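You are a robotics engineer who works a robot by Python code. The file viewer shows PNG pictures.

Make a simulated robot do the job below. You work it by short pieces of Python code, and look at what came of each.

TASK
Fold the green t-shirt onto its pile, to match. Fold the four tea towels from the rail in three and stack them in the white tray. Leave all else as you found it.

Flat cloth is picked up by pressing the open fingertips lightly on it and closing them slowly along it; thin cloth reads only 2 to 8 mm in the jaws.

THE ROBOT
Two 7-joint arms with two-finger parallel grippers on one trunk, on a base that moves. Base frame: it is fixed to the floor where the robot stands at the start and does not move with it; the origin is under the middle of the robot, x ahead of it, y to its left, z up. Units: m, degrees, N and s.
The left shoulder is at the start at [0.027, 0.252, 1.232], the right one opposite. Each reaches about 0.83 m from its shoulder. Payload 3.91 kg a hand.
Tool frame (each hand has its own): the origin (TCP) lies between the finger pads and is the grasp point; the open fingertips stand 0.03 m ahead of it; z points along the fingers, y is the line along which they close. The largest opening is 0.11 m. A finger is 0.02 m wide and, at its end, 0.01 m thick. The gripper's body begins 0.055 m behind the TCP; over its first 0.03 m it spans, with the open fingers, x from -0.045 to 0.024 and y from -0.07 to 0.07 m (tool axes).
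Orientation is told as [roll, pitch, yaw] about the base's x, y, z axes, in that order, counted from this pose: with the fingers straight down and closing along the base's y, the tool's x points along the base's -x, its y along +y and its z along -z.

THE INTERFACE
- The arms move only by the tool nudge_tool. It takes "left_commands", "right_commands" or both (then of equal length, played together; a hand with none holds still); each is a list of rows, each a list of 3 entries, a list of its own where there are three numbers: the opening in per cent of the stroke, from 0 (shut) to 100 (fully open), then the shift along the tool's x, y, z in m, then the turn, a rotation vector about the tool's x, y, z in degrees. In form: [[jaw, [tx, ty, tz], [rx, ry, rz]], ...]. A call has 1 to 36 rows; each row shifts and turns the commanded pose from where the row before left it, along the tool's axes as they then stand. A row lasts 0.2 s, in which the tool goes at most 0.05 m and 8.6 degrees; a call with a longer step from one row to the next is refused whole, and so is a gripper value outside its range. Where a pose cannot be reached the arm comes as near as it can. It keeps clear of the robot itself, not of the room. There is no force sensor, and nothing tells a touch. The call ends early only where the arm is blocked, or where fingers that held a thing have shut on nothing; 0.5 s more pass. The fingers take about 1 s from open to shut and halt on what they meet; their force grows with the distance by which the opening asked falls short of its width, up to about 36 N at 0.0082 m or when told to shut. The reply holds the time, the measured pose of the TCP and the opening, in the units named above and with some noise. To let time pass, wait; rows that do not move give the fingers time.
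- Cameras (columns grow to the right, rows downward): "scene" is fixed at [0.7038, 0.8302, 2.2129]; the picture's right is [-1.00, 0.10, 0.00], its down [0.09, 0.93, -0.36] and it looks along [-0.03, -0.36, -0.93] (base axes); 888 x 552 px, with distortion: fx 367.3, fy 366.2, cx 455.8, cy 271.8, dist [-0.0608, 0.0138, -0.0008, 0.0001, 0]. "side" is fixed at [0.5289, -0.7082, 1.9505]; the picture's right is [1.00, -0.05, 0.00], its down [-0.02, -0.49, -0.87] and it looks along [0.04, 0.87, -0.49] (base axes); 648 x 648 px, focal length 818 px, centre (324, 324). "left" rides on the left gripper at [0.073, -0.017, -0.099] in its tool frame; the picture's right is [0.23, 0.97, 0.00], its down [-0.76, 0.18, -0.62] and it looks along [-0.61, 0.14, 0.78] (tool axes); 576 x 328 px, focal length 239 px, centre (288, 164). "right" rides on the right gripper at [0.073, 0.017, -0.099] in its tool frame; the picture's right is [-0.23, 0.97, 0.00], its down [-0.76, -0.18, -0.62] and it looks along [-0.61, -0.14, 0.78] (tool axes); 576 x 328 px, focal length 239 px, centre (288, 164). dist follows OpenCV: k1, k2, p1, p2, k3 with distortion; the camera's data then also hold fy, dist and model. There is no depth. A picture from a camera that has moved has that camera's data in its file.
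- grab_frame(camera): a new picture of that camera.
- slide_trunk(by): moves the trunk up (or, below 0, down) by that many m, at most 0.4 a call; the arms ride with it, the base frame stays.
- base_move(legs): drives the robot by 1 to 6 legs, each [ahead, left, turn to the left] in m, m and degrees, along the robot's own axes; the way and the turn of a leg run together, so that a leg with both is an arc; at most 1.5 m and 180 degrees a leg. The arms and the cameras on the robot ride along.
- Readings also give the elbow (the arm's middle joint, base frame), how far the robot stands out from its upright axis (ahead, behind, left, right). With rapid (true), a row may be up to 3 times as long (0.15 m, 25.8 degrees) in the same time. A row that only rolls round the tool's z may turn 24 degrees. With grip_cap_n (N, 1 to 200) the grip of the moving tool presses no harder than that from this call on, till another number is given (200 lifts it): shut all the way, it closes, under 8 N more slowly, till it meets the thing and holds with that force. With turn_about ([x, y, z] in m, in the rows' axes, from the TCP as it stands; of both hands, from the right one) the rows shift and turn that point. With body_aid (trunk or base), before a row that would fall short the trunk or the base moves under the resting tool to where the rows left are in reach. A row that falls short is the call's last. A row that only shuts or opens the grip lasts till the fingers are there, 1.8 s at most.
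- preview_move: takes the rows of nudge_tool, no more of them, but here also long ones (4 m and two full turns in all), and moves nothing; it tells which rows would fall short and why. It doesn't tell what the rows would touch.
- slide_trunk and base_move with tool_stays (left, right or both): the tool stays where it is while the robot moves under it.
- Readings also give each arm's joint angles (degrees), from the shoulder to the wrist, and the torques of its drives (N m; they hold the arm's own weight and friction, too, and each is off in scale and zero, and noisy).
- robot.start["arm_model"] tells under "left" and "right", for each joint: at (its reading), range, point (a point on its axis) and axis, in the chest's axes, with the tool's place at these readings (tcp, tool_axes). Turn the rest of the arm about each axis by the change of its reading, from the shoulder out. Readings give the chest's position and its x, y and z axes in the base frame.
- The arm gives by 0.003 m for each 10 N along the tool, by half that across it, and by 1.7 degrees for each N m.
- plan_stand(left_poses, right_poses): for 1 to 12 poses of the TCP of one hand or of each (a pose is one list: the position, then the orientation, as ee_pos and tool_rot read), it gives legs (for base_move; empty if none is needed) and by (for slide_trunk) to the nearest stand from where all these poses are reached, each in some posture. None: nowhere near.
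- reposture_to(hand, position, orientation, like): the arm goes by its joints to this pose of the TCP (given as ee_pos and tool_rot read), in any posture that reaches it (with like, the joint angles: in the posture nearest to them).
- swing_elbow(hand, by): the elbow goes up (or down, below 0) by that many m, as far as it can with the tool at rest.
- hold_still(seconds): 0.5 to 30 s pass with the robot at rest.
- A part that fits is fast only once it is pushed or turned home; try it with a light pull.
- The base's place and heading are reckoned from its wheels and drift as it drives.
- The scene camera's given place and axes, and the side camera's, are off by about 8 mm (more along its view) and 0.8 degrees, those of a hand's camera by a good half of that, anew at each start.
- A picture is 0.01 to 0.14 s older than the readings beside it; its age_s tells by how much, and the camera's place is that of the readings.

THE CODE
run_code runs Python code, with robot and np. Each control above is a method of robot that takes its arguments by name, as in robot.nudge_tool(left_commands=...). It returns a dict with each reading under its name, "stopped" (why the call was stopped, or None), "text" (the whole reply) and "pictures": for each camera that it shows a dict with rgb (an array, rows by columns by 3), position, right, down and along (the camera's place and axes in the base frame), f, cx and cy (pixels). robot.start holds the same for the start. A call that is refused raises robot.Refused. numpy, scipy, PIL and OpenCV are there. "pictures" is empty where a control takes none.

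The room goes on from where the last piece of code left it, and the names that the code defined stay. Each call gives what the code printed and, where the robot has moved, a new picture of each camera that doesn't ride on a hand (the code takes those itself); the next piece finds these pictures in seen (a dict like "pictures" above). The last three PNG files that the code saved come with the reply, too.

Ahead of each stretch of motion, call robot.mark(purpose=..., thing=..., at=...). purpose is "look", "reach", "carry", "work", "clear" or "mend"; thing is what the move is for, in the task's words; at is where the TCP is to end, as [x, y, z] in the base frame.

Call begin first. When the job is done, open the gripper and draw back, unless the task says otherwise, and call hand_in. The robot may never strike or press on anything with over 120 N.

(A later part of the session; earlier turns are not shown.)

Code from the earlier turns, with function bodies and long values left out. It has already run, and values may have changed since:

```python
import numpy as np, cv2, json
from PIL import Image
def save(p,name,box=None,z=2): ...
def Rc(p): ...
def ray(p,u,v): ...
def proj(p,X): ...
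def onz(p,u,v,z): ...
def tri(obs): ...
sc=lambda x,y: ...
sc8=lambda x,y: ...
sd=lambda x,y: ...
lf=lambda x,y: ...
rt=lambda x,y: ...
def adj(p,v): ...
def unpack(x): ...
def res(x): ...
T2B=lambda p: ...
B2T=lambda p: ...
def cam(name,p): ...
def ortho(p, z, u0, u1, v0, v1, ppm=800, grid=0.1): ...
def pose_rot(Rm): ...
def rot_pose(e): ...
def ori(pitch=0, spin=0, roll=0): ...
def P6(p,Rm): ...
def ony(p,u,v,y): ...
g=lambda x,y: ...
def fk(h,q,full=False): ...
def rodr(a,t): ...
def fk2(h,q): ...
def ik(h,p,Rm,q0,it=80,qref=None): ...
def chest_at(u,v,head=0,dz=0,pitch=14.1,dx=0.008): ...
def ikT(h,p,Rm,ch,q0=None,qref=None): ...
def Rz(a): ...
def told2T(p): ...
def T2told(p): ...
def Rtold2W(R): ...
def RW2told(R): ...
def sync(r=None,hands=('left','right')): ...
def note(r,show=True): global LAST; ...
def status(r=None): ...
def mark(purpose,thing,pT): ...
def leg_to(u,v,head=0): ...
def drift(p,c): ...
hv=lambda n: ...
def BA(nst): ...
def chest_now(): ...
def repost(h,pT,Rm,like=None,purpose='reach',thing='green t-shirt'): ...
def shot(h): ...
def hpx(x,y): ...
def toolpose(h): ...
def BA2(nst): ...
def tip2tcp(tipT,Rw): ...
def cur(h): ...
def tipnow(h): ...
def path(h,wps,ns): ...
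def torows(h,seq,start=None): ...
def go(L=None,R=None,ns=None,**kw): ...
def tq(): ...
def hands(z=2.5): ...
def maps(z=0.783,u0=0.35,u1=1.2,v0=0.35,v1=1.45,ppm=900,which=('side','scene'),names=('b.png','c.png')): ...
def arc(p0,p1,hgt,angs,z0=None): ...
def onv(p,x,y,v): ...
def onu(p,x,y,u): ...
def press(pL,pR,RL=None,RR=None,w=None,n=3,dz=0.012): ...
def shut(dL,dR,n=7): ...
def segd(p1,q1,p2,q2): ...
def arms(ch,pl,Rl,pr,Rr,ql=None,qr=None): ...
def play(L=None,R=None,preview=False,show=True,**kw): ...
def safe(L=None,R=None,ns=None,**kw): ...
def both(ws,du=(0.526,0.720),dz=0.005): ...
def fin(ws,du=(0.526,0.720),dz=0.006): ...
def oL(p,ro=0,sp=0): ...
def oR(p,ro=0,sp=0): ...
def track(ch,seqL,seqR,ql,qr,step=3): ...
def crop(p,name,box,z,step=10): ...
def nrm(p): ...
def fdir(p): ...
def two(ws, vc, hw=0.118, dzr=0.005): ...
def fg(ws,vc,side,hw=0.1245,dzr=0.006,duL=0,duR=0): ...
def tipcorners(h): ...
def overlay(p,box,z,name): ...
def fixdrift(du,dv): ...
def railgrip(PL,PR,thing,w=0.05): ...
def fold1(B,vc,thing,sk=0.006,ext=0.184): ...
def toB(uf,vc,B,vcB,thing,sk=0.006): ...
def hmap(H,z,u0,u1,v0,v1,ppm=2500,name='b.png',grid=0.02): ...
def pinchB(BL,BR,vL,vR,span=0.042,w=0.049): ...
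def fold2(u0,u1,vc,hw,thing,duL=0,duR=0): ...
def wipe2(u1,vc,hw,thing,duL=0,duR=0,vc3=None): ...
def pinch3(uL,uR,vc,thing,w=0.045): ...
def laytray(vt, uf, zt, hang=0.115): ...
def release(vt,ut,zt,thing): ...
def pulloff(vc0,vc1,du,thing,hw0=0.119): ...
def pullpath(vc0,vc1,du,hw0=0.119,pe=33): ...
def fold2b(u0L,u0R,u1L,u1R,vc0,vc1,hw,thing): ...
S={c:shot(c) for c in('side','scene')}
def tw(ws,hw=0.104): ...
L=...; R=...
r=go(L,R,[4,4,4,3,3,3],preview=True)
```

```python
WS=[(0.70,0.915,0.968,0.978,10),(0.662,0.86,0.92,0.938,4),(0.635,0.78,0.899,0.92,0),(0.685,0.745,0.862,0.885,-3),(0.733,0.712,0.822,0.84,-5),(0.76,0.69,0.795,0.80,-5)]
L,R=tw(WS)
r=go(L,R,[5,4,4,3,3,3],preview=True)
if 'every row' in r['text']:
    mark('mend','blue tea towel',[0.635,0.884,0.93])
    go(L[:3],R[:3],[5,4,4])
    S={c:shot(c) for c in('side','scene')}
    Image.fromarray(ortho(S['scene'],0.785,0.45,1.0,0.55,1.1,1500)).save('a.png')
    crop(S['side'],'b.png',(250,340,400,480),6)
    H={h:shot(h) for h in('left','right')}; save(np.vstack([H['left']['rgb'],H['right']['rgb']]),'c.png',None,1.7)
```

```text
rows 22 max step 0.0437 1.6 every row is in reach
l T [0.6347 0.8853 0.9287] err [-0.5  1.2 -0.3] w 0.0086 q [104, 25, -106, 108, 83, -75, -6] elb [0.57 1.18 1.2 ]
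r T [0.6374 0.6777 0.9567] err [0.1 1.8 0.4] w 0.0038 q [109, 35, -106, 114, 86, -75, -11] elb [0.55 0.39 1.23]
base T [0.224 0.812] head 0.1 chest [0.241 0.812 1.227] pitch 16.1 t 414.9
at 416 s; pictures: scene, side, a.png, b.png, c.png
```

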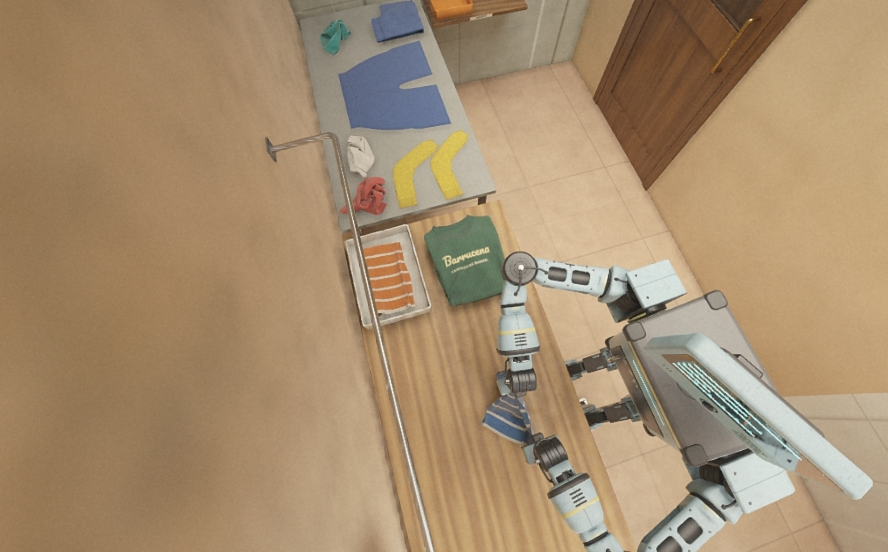

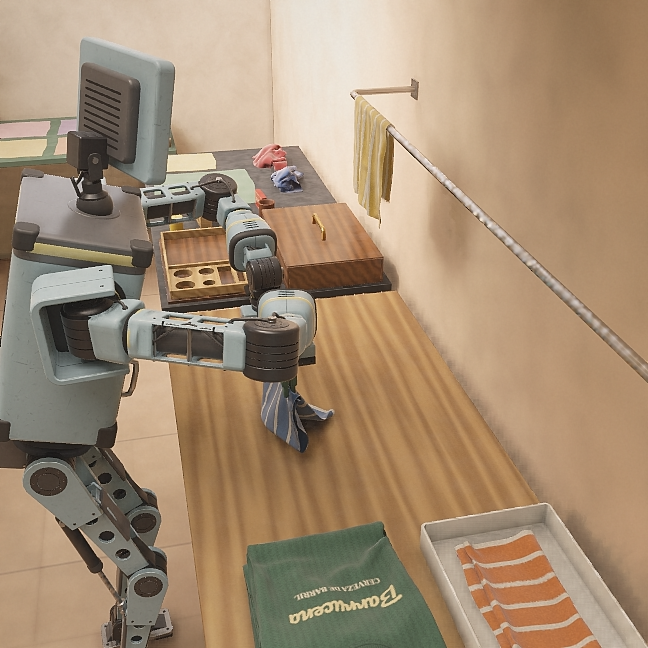

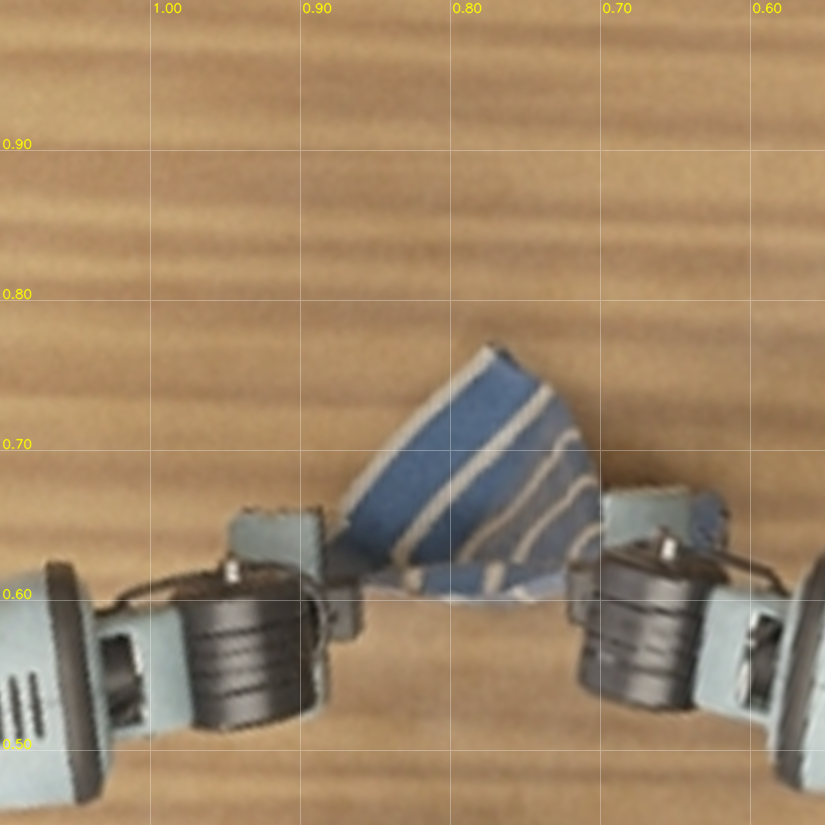

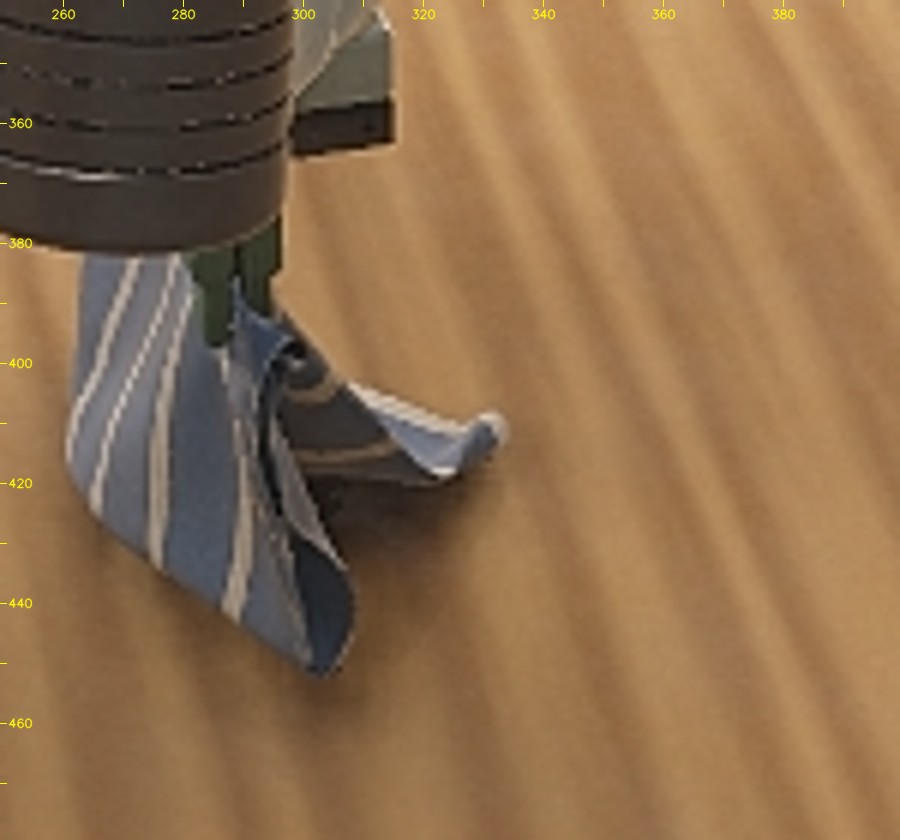

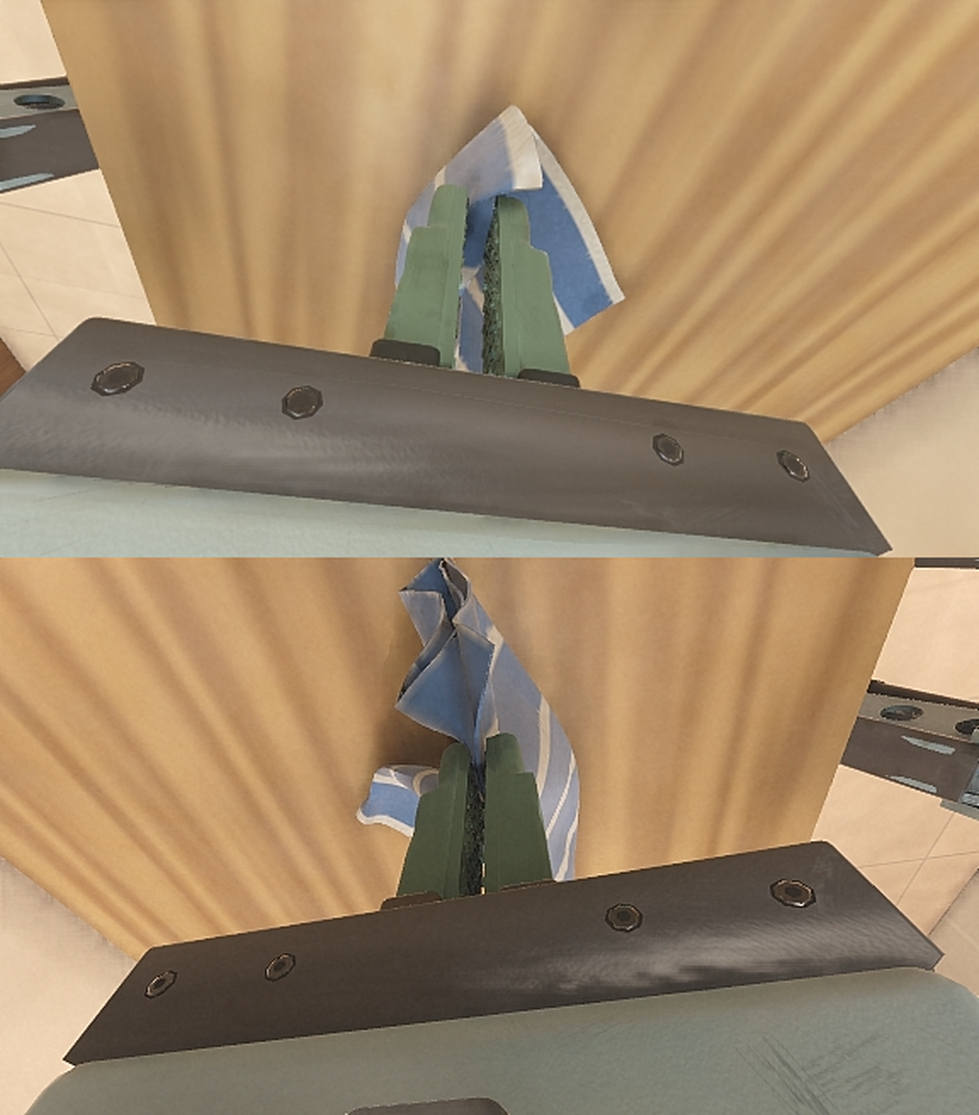

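```python
mark('mend','blue tea towel',[0.72,0.725,0.87])
r=robot.base_move(legs=[leg_to(0.226,0.62,0)],tool_stays='both'); note(r,False); sync(r); status(r)
print(r['text'][:400])
WS=[(0.665,0.71,0.873,0.90,0),(0.715,0.62,0.84,0.862,-2),(0.76,0.565,0.81,0.822,-4),(0.79,0.55,0.795,0.798,-5)]
L,R=tw(WS)
r=go(L,R,[4,4,3,2],preview=True)
S={c:shot(c) for c in('side','scene')}
Image.fromarray(ortho(S['scene'],0.785,0.45,1.0,0.45,1.0,1500)).save('a.png')
overlay(S['side'],(230,330,400,480),6,'b.png')
```

```text
l T [0.6351 0.8889 0.9295] err [0. 0. 0.] w 0.0086 q [107, 56, -110, 117, 82, -72, -28] elb [0.47 1.13 1.22]
r T [0.6372 0.6816 0.9567] err [0. 0. 0.] w 0.0038 q [105, 3, -102, 91, 89, -78, -2] elb [0.59 0.38 1.21]
base T [0.226 0.622] head -0.0 chest [0.242 0.624 1.227] pitch 16.0 t 420.2
clock: 420.2
left_ee_pos: [0.4759, 0.9713, 0.9295]
left_tool_rot: [0.1, -0.1, -79.9]
left_gripper_width: 0.0086
left_joint angles: [107.2, 55.6, -110.2, 116.8, 81.6, -72.4, -27.7]
left_joint torques: [14.99, 0.83, 5.93, 1.26, -0.16, 0.09, 0.02]
left_elbow: [0.273, 1.1842, 1.216]
right_ee_pos: [0.5148, 0.7677, 0.9567]
right_tool_rot: [-0.2, 0.0, 100.0]
right_gripper_width: 0.0038
right_joint angles
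rows 13 max step 0.0289 0.7 every row is in reach
at 421 s; pictures: scene, side, a.png, b.png
```

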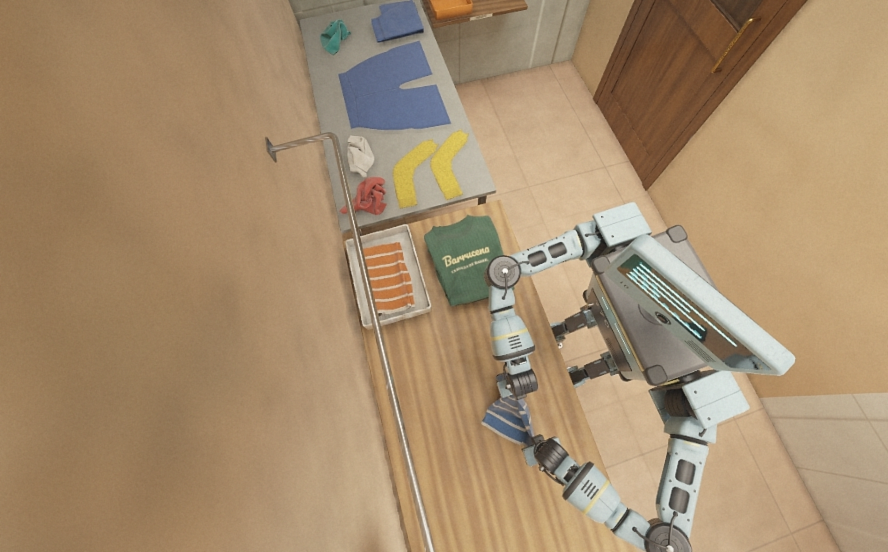

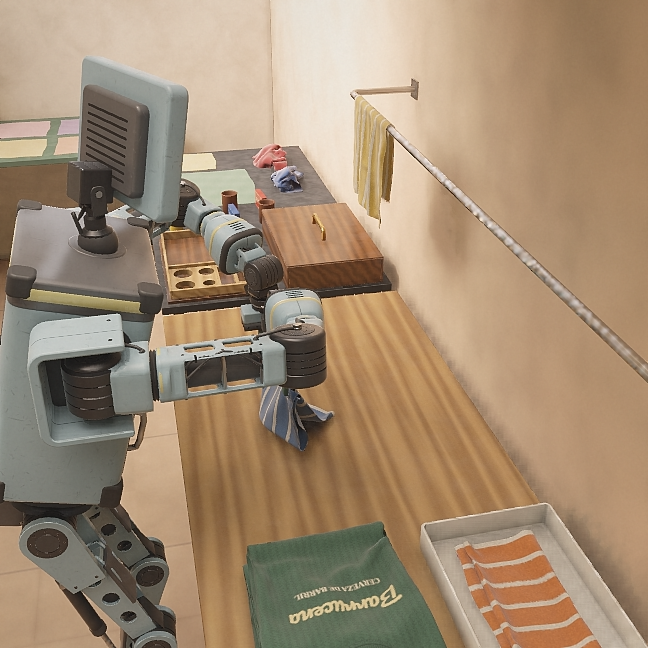

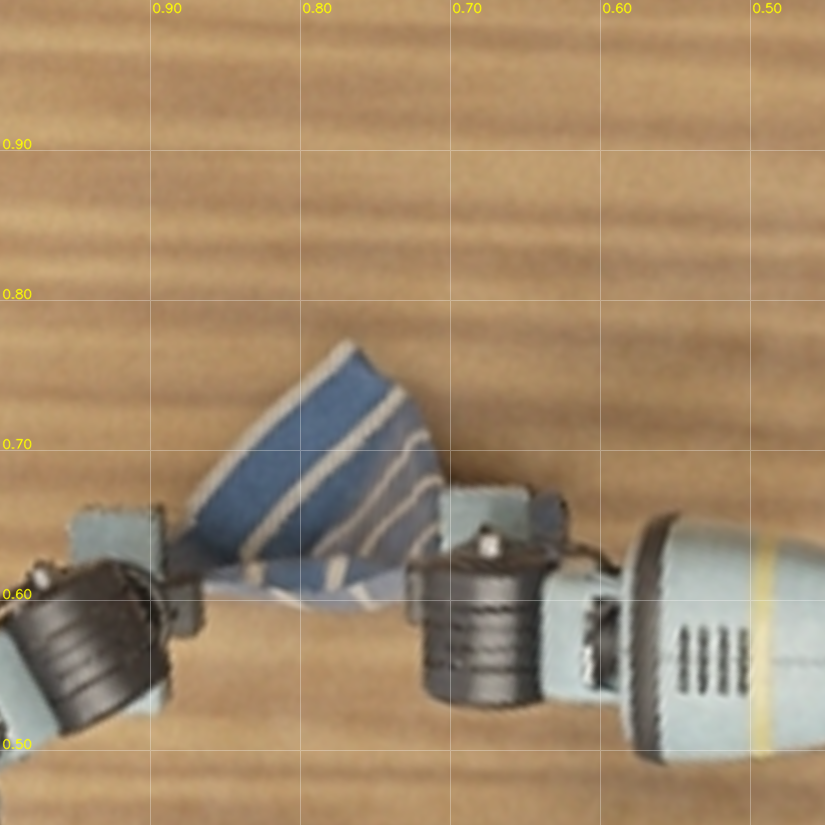

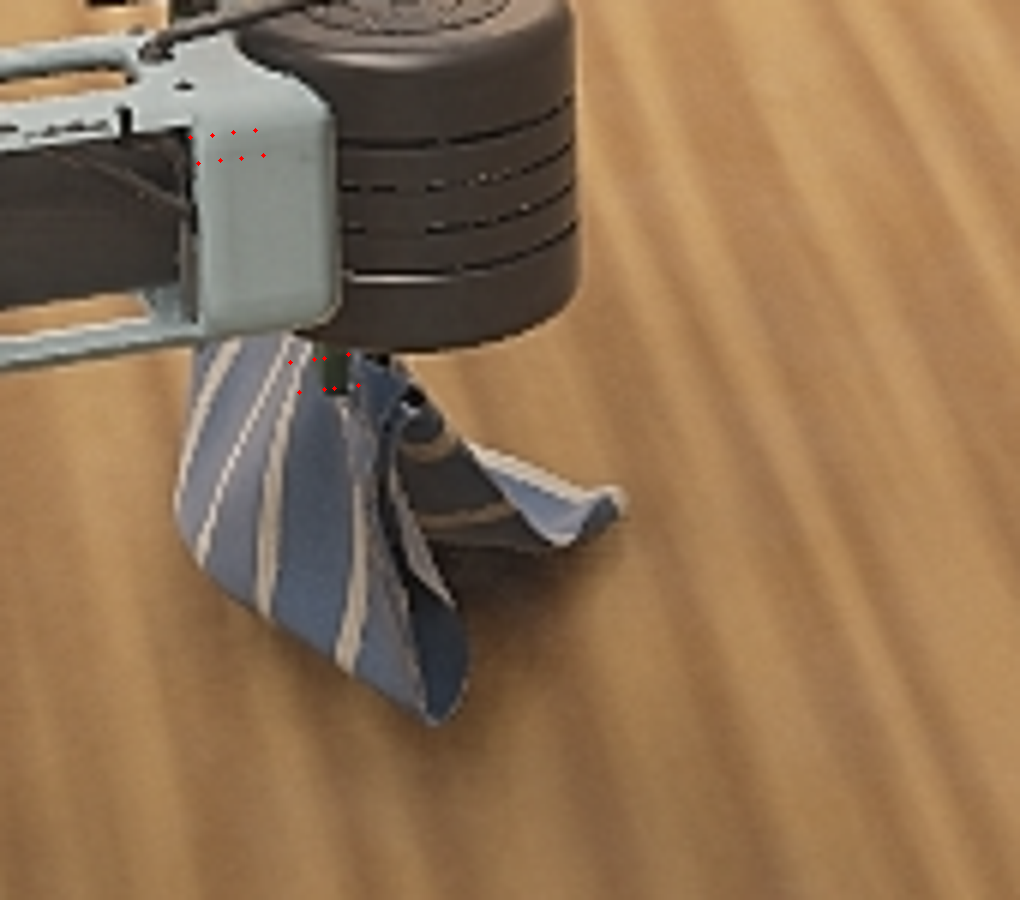

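```python
def look3(u0=0.45,u1=1.0,v0=0.35,v1=0.95,box=(250,360,420,520)):
    S={c:shot(c) for c in('side','scene')}
    Image.fromarray(ortho(S['scene'],0.785,u0,u1,v0,v1,1500)).save('a.png')
    crop(S['side'],'b.png',box,6)
    H={h:shot(h) for h in('left','right')}; save(np.vstack([H['left']['rgb'],H['right']['rgb']]),'c.png',None,1.7)
    return S,H
L,R=tw([(0.665,0.715,0.873,0.898,0),(0.695,0.66,0.853,0.872,-1)])
safe(L,R,[4,3])
S,H=look3()
```

```text
rows 7 max step 0.0236 0.3 every row is in reach
l T [0.6954 0.7644 0.883 ] err [-0.2  0.4  0. ] w 0.0086 q [100, 30, -108, 96, 83, -70, -23] elb [0.56 1.02 1.18]
r T [0.6977 0.5565 0.9082] err [ 0.1  0.5 -0.1] w 0.0038 q [102, 20, -106, 91, 86, -74, -18] elb [0.58 0.29 1.19]
base T [0.226 0.622] head -0.0 chest [0.242 0.625 1.227] pitch 16.1 t 422.7
at 423 s; pictures: scene, side, a.png, b.png, c.png
```

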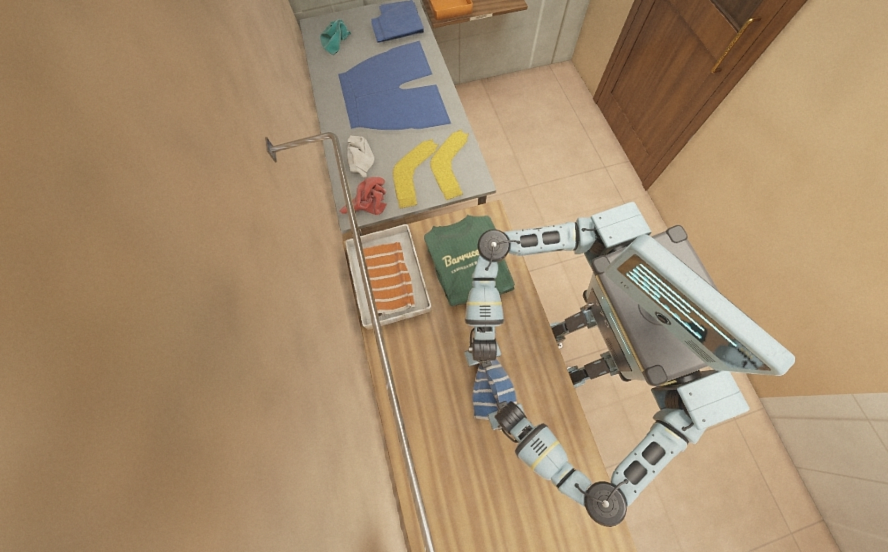

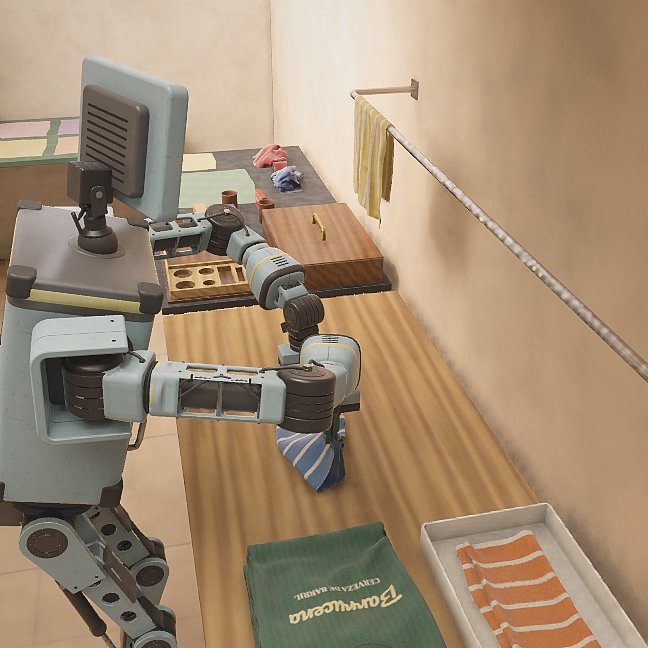

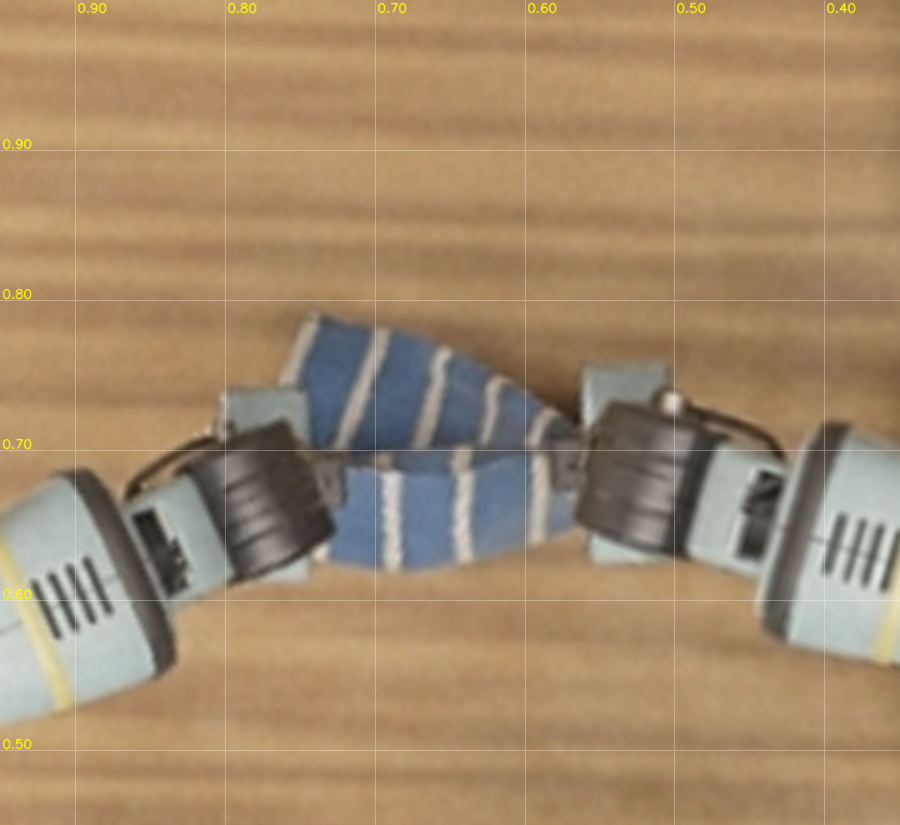

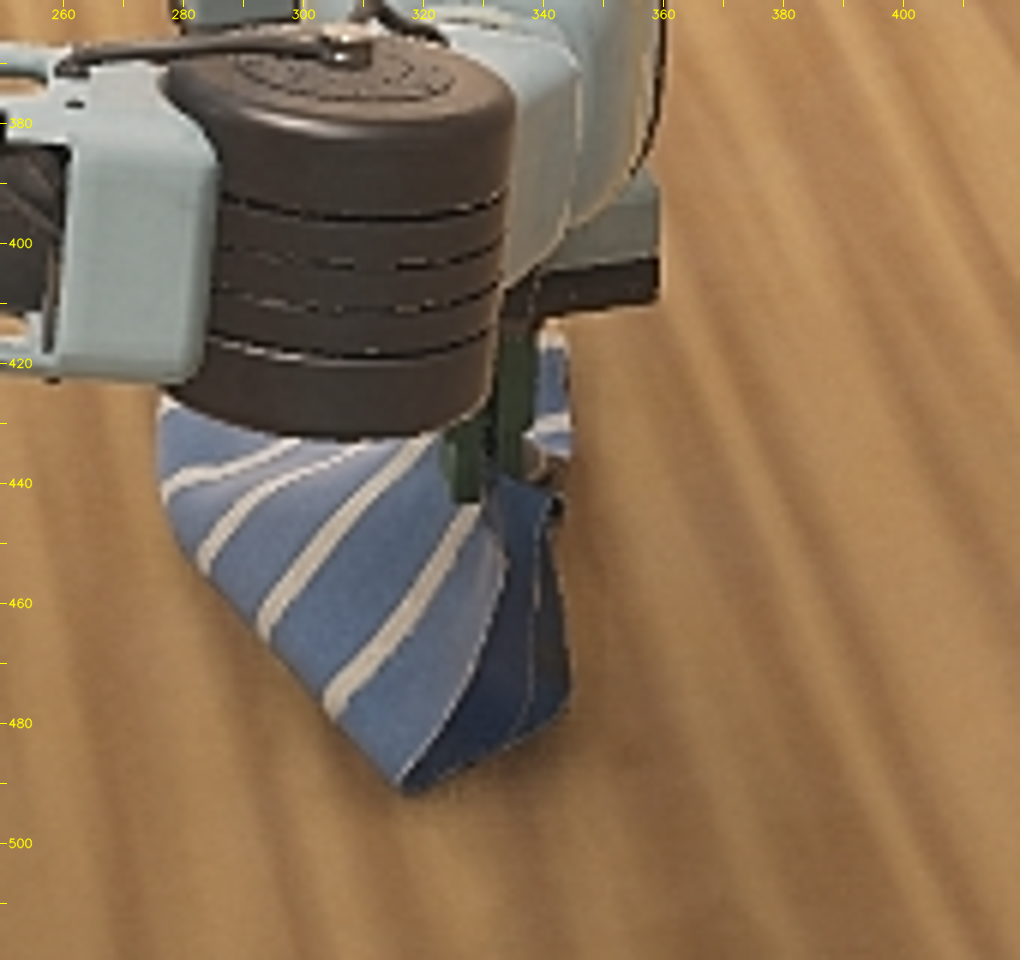

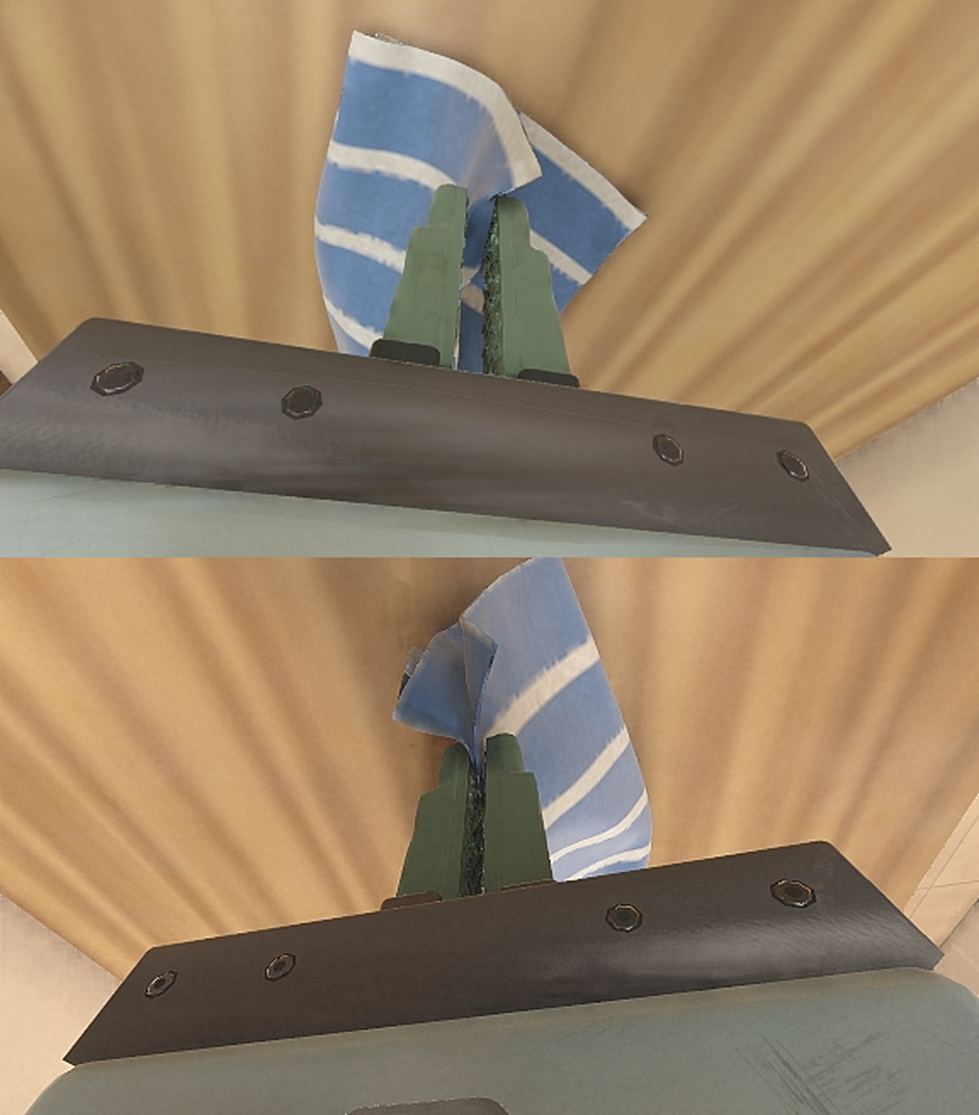

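```python
mark('mend','blue tea towel',[0.787,0.664,0.826])
L,R=tw([(0.728,0.61,0.833,0.842,-2),(0.76,0.573,0.812,0.812,-4),(0.785,0.56,0.797,0.795,-5)])
safe(L,R,[3,3,2])
S,H=look3()
```

```text
rows 8 max step 0.0236 0.7 every row is in reach
l T [0.7872 0.6638 0.8269] err [-0.3 -0.3  0. ] w 0.0086 q [90, 0, -102, 43, 91, -74, -46] elb [0.58 0.85 1.12]
r T [0.7896 0.4565 0.832 ] err [-0.1  0.5  0.8] w 0.0038 q [92, 19, -104, 59, 92, -71, -50] elb [0.57 0.29 1.14]
base T [0.227 0.622] head -0.0 chest [0.242 0.624 1.228] pitch 16.0 t 424.9
at 425 s; pictures: scene, side, a.png, b.png, c.png
```

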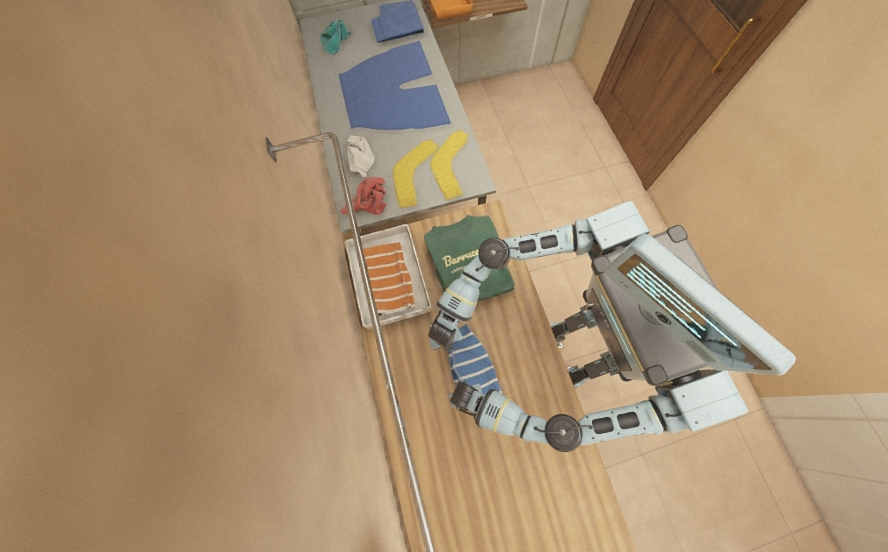

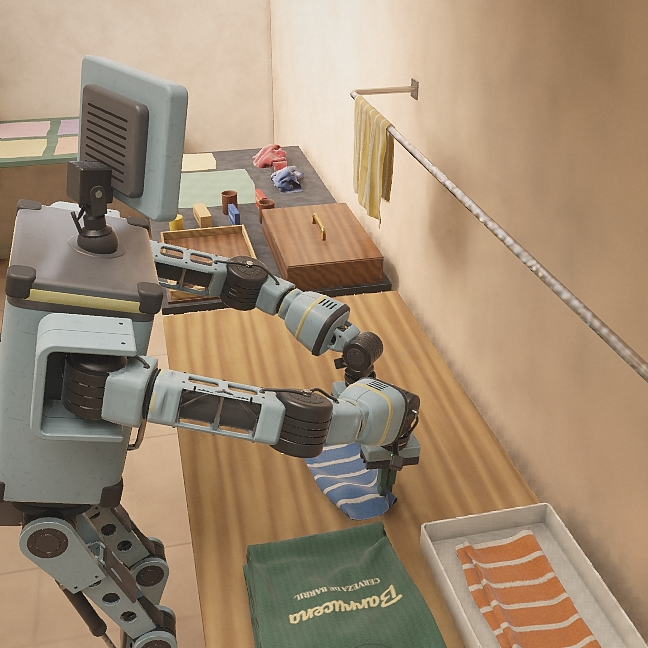

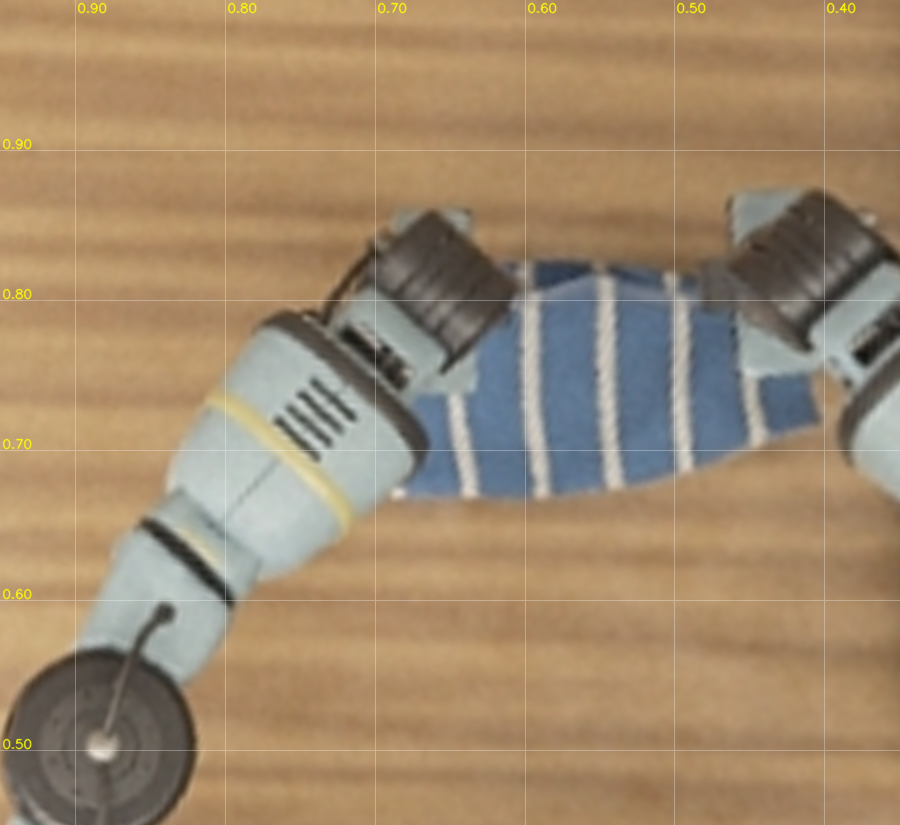

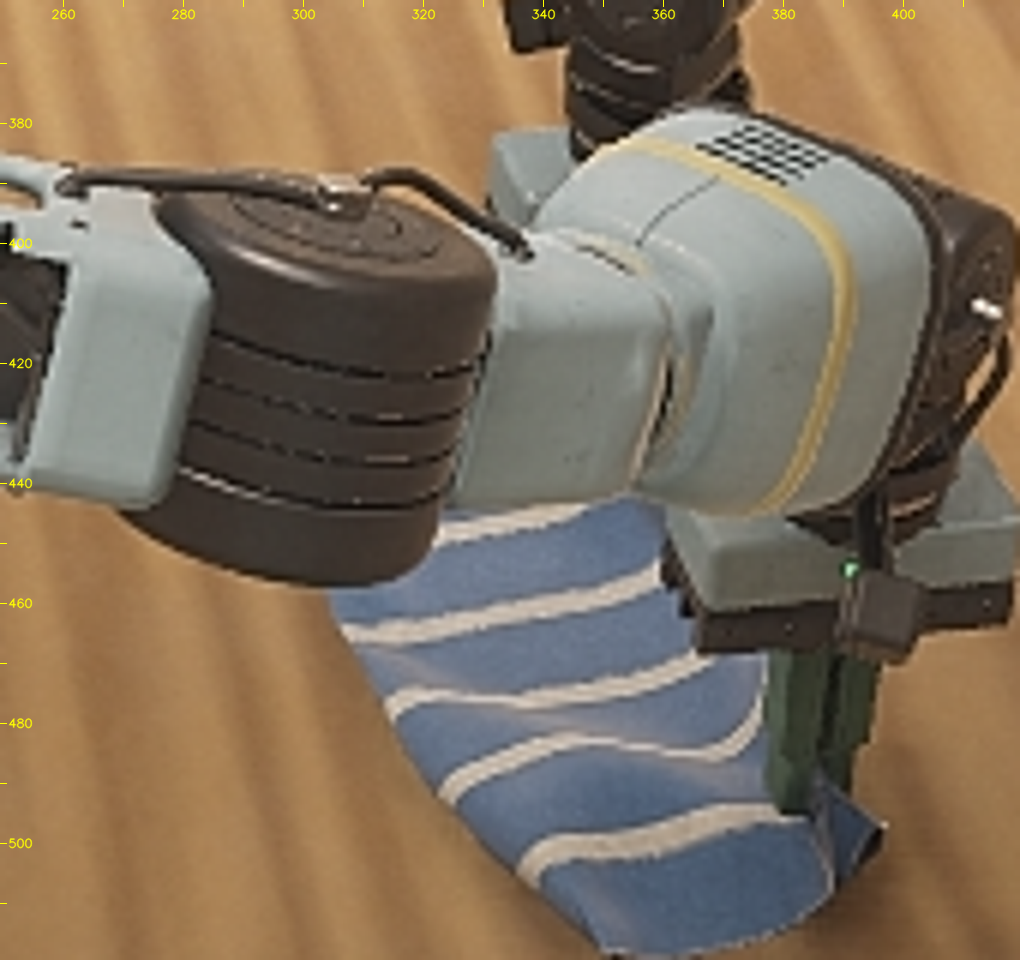

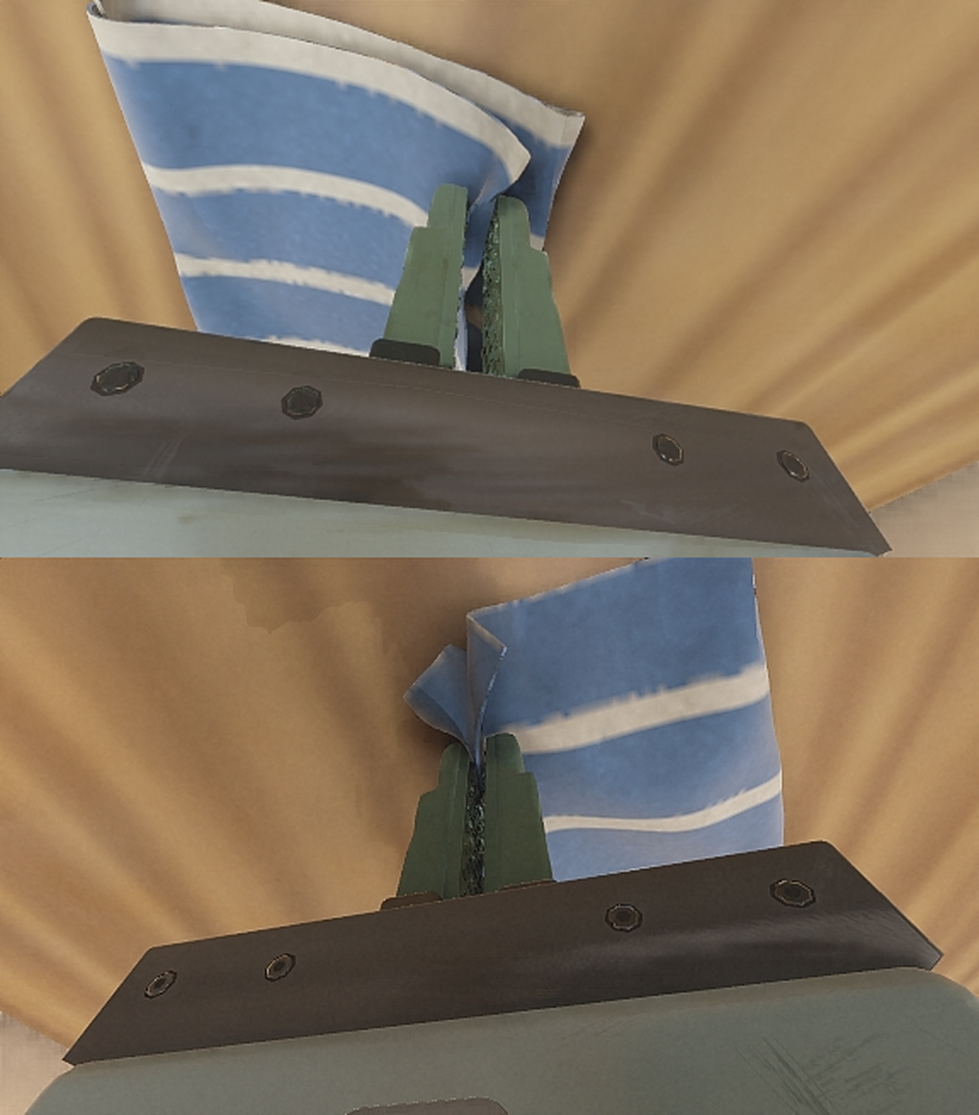

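```python
crop(S['side'],'a.png',(300,440,420,530),9)
crop(H['right'],'b.png',(220,0,480,200),4)
hmap(H,0.785,0.62,0.88,0.56-0.19,0.56+0.19,name='c.png')
```

```text
at 425 s; pictures: a.png, b.png, c.png
```

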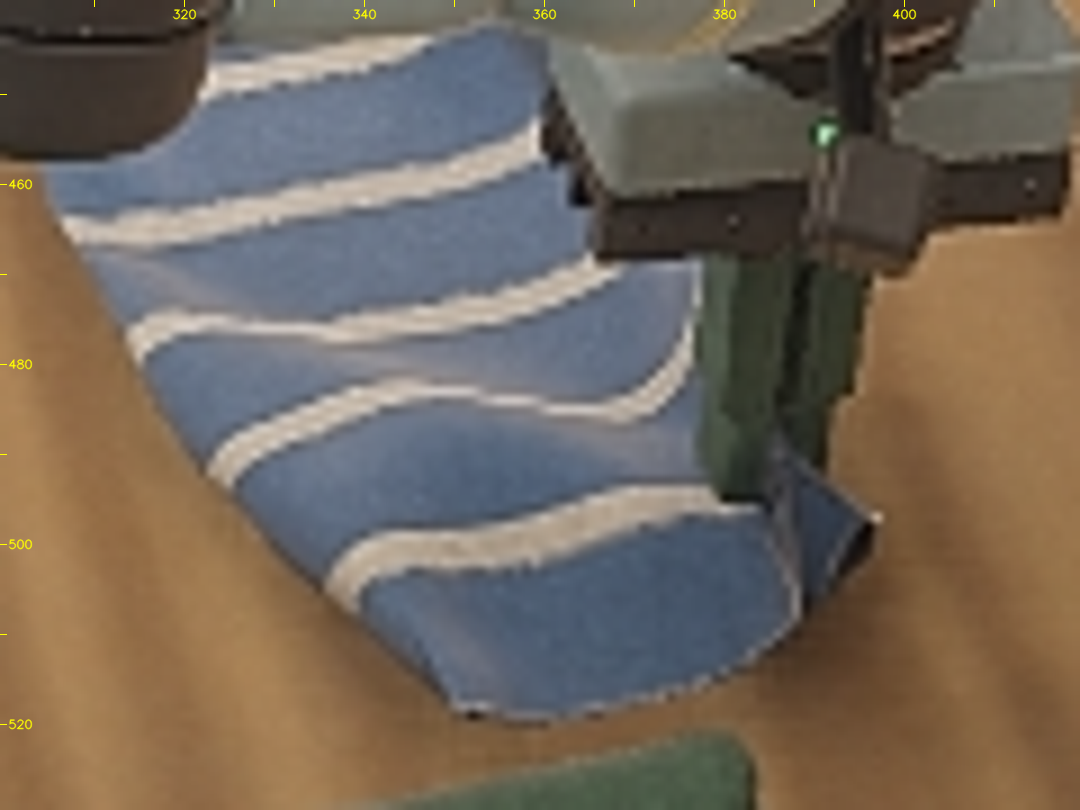

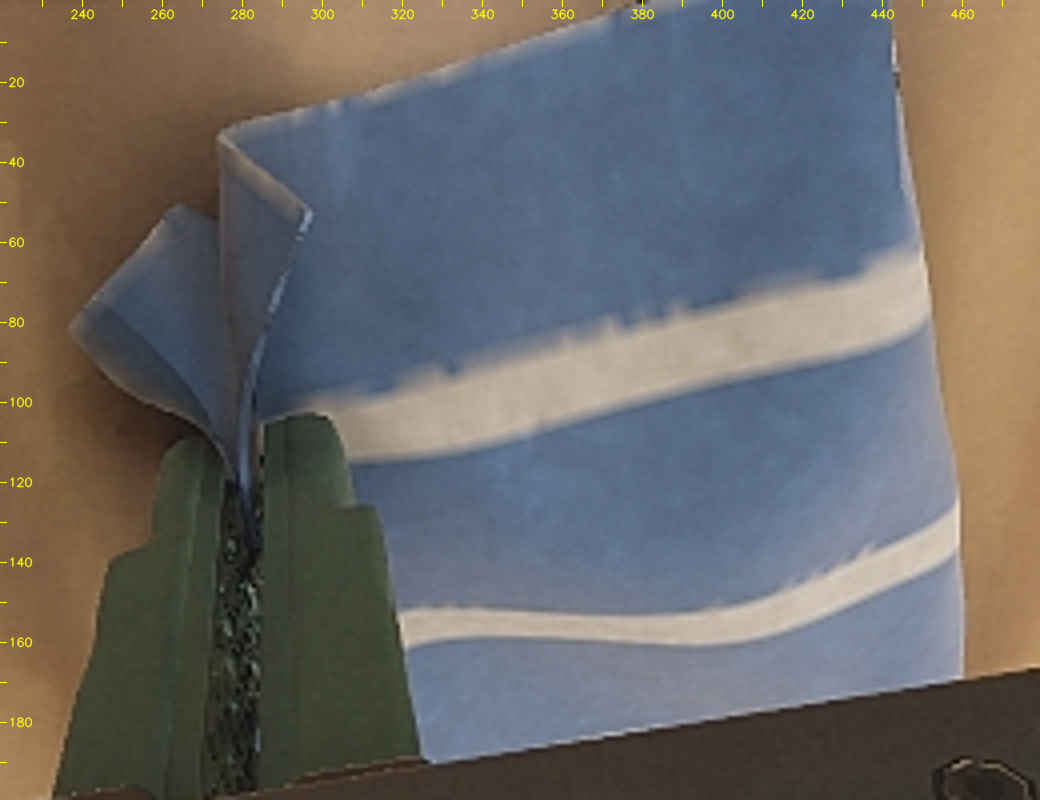

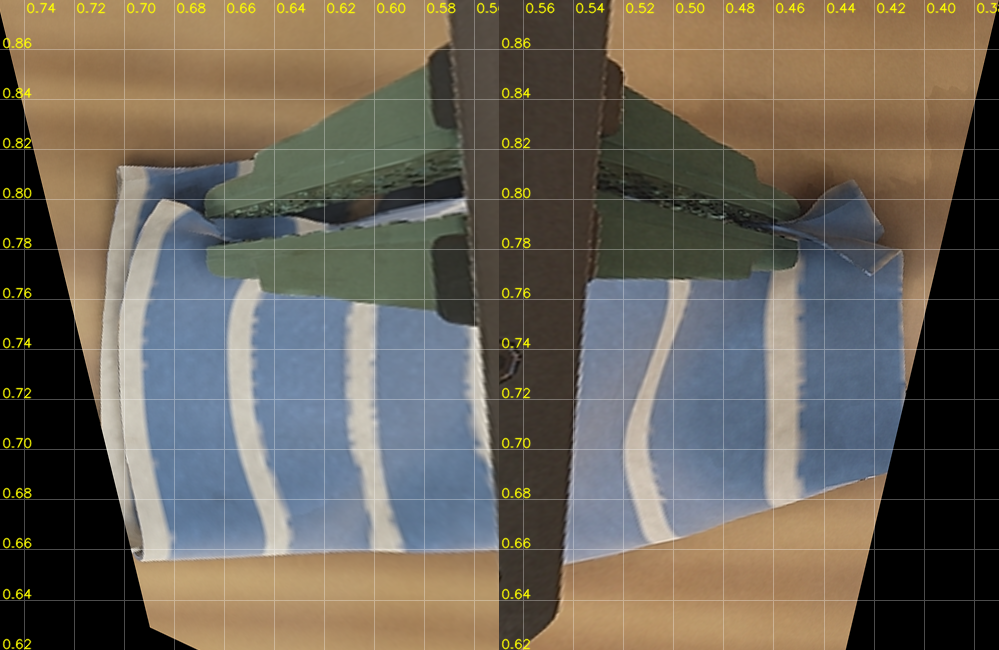

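```python
mark('mend','blue tea towel',[0.815,0.664,0.845])
L,_=fg([(0.779,0.790,0,0.022),(0.775,0.785,6,0.045),(0.80,0.7845,9,0.055),(0.822,0.789,11,0.055),(0.795,0.815,4,0.052)],0.56,-1,hw=0.106)
safe(L,None,[2,2,2,2,3])
H={h:shot(h) for h in('left','right')}
crop(H['left'],'a.png',(40,0,400,230),3)
hmap(H,0.785,0.62,0.88,0.56-0.19,0.56+0.19,name='b.png')
crop(shot('side'),'c.png',(300,400,420,530),8)
```

```text
rows 11 max step 0.0184 3.0 every row is in reach
l T [0.8188 0.6667 0.8472] err [-0.2  0.7  0.5] w 0.0518 q [92, 2, -103, 46, 86, -68, -42] elb [0.58 0.86 1.14]
r T [0.7894 0.4564 0.8316] err [-0.3  0.3  0.4] w 0.0038 q [93, 19, -104, 59, 92, -71, -50] elb [0.57 0.29 1.14]
base T [0.226 0.622] head -0.0 chest [0.242 0.624 1.227] pitch 16.0 t 428.0
at 428 s; pictures: scene, side, a.png, b.png, c.png
```

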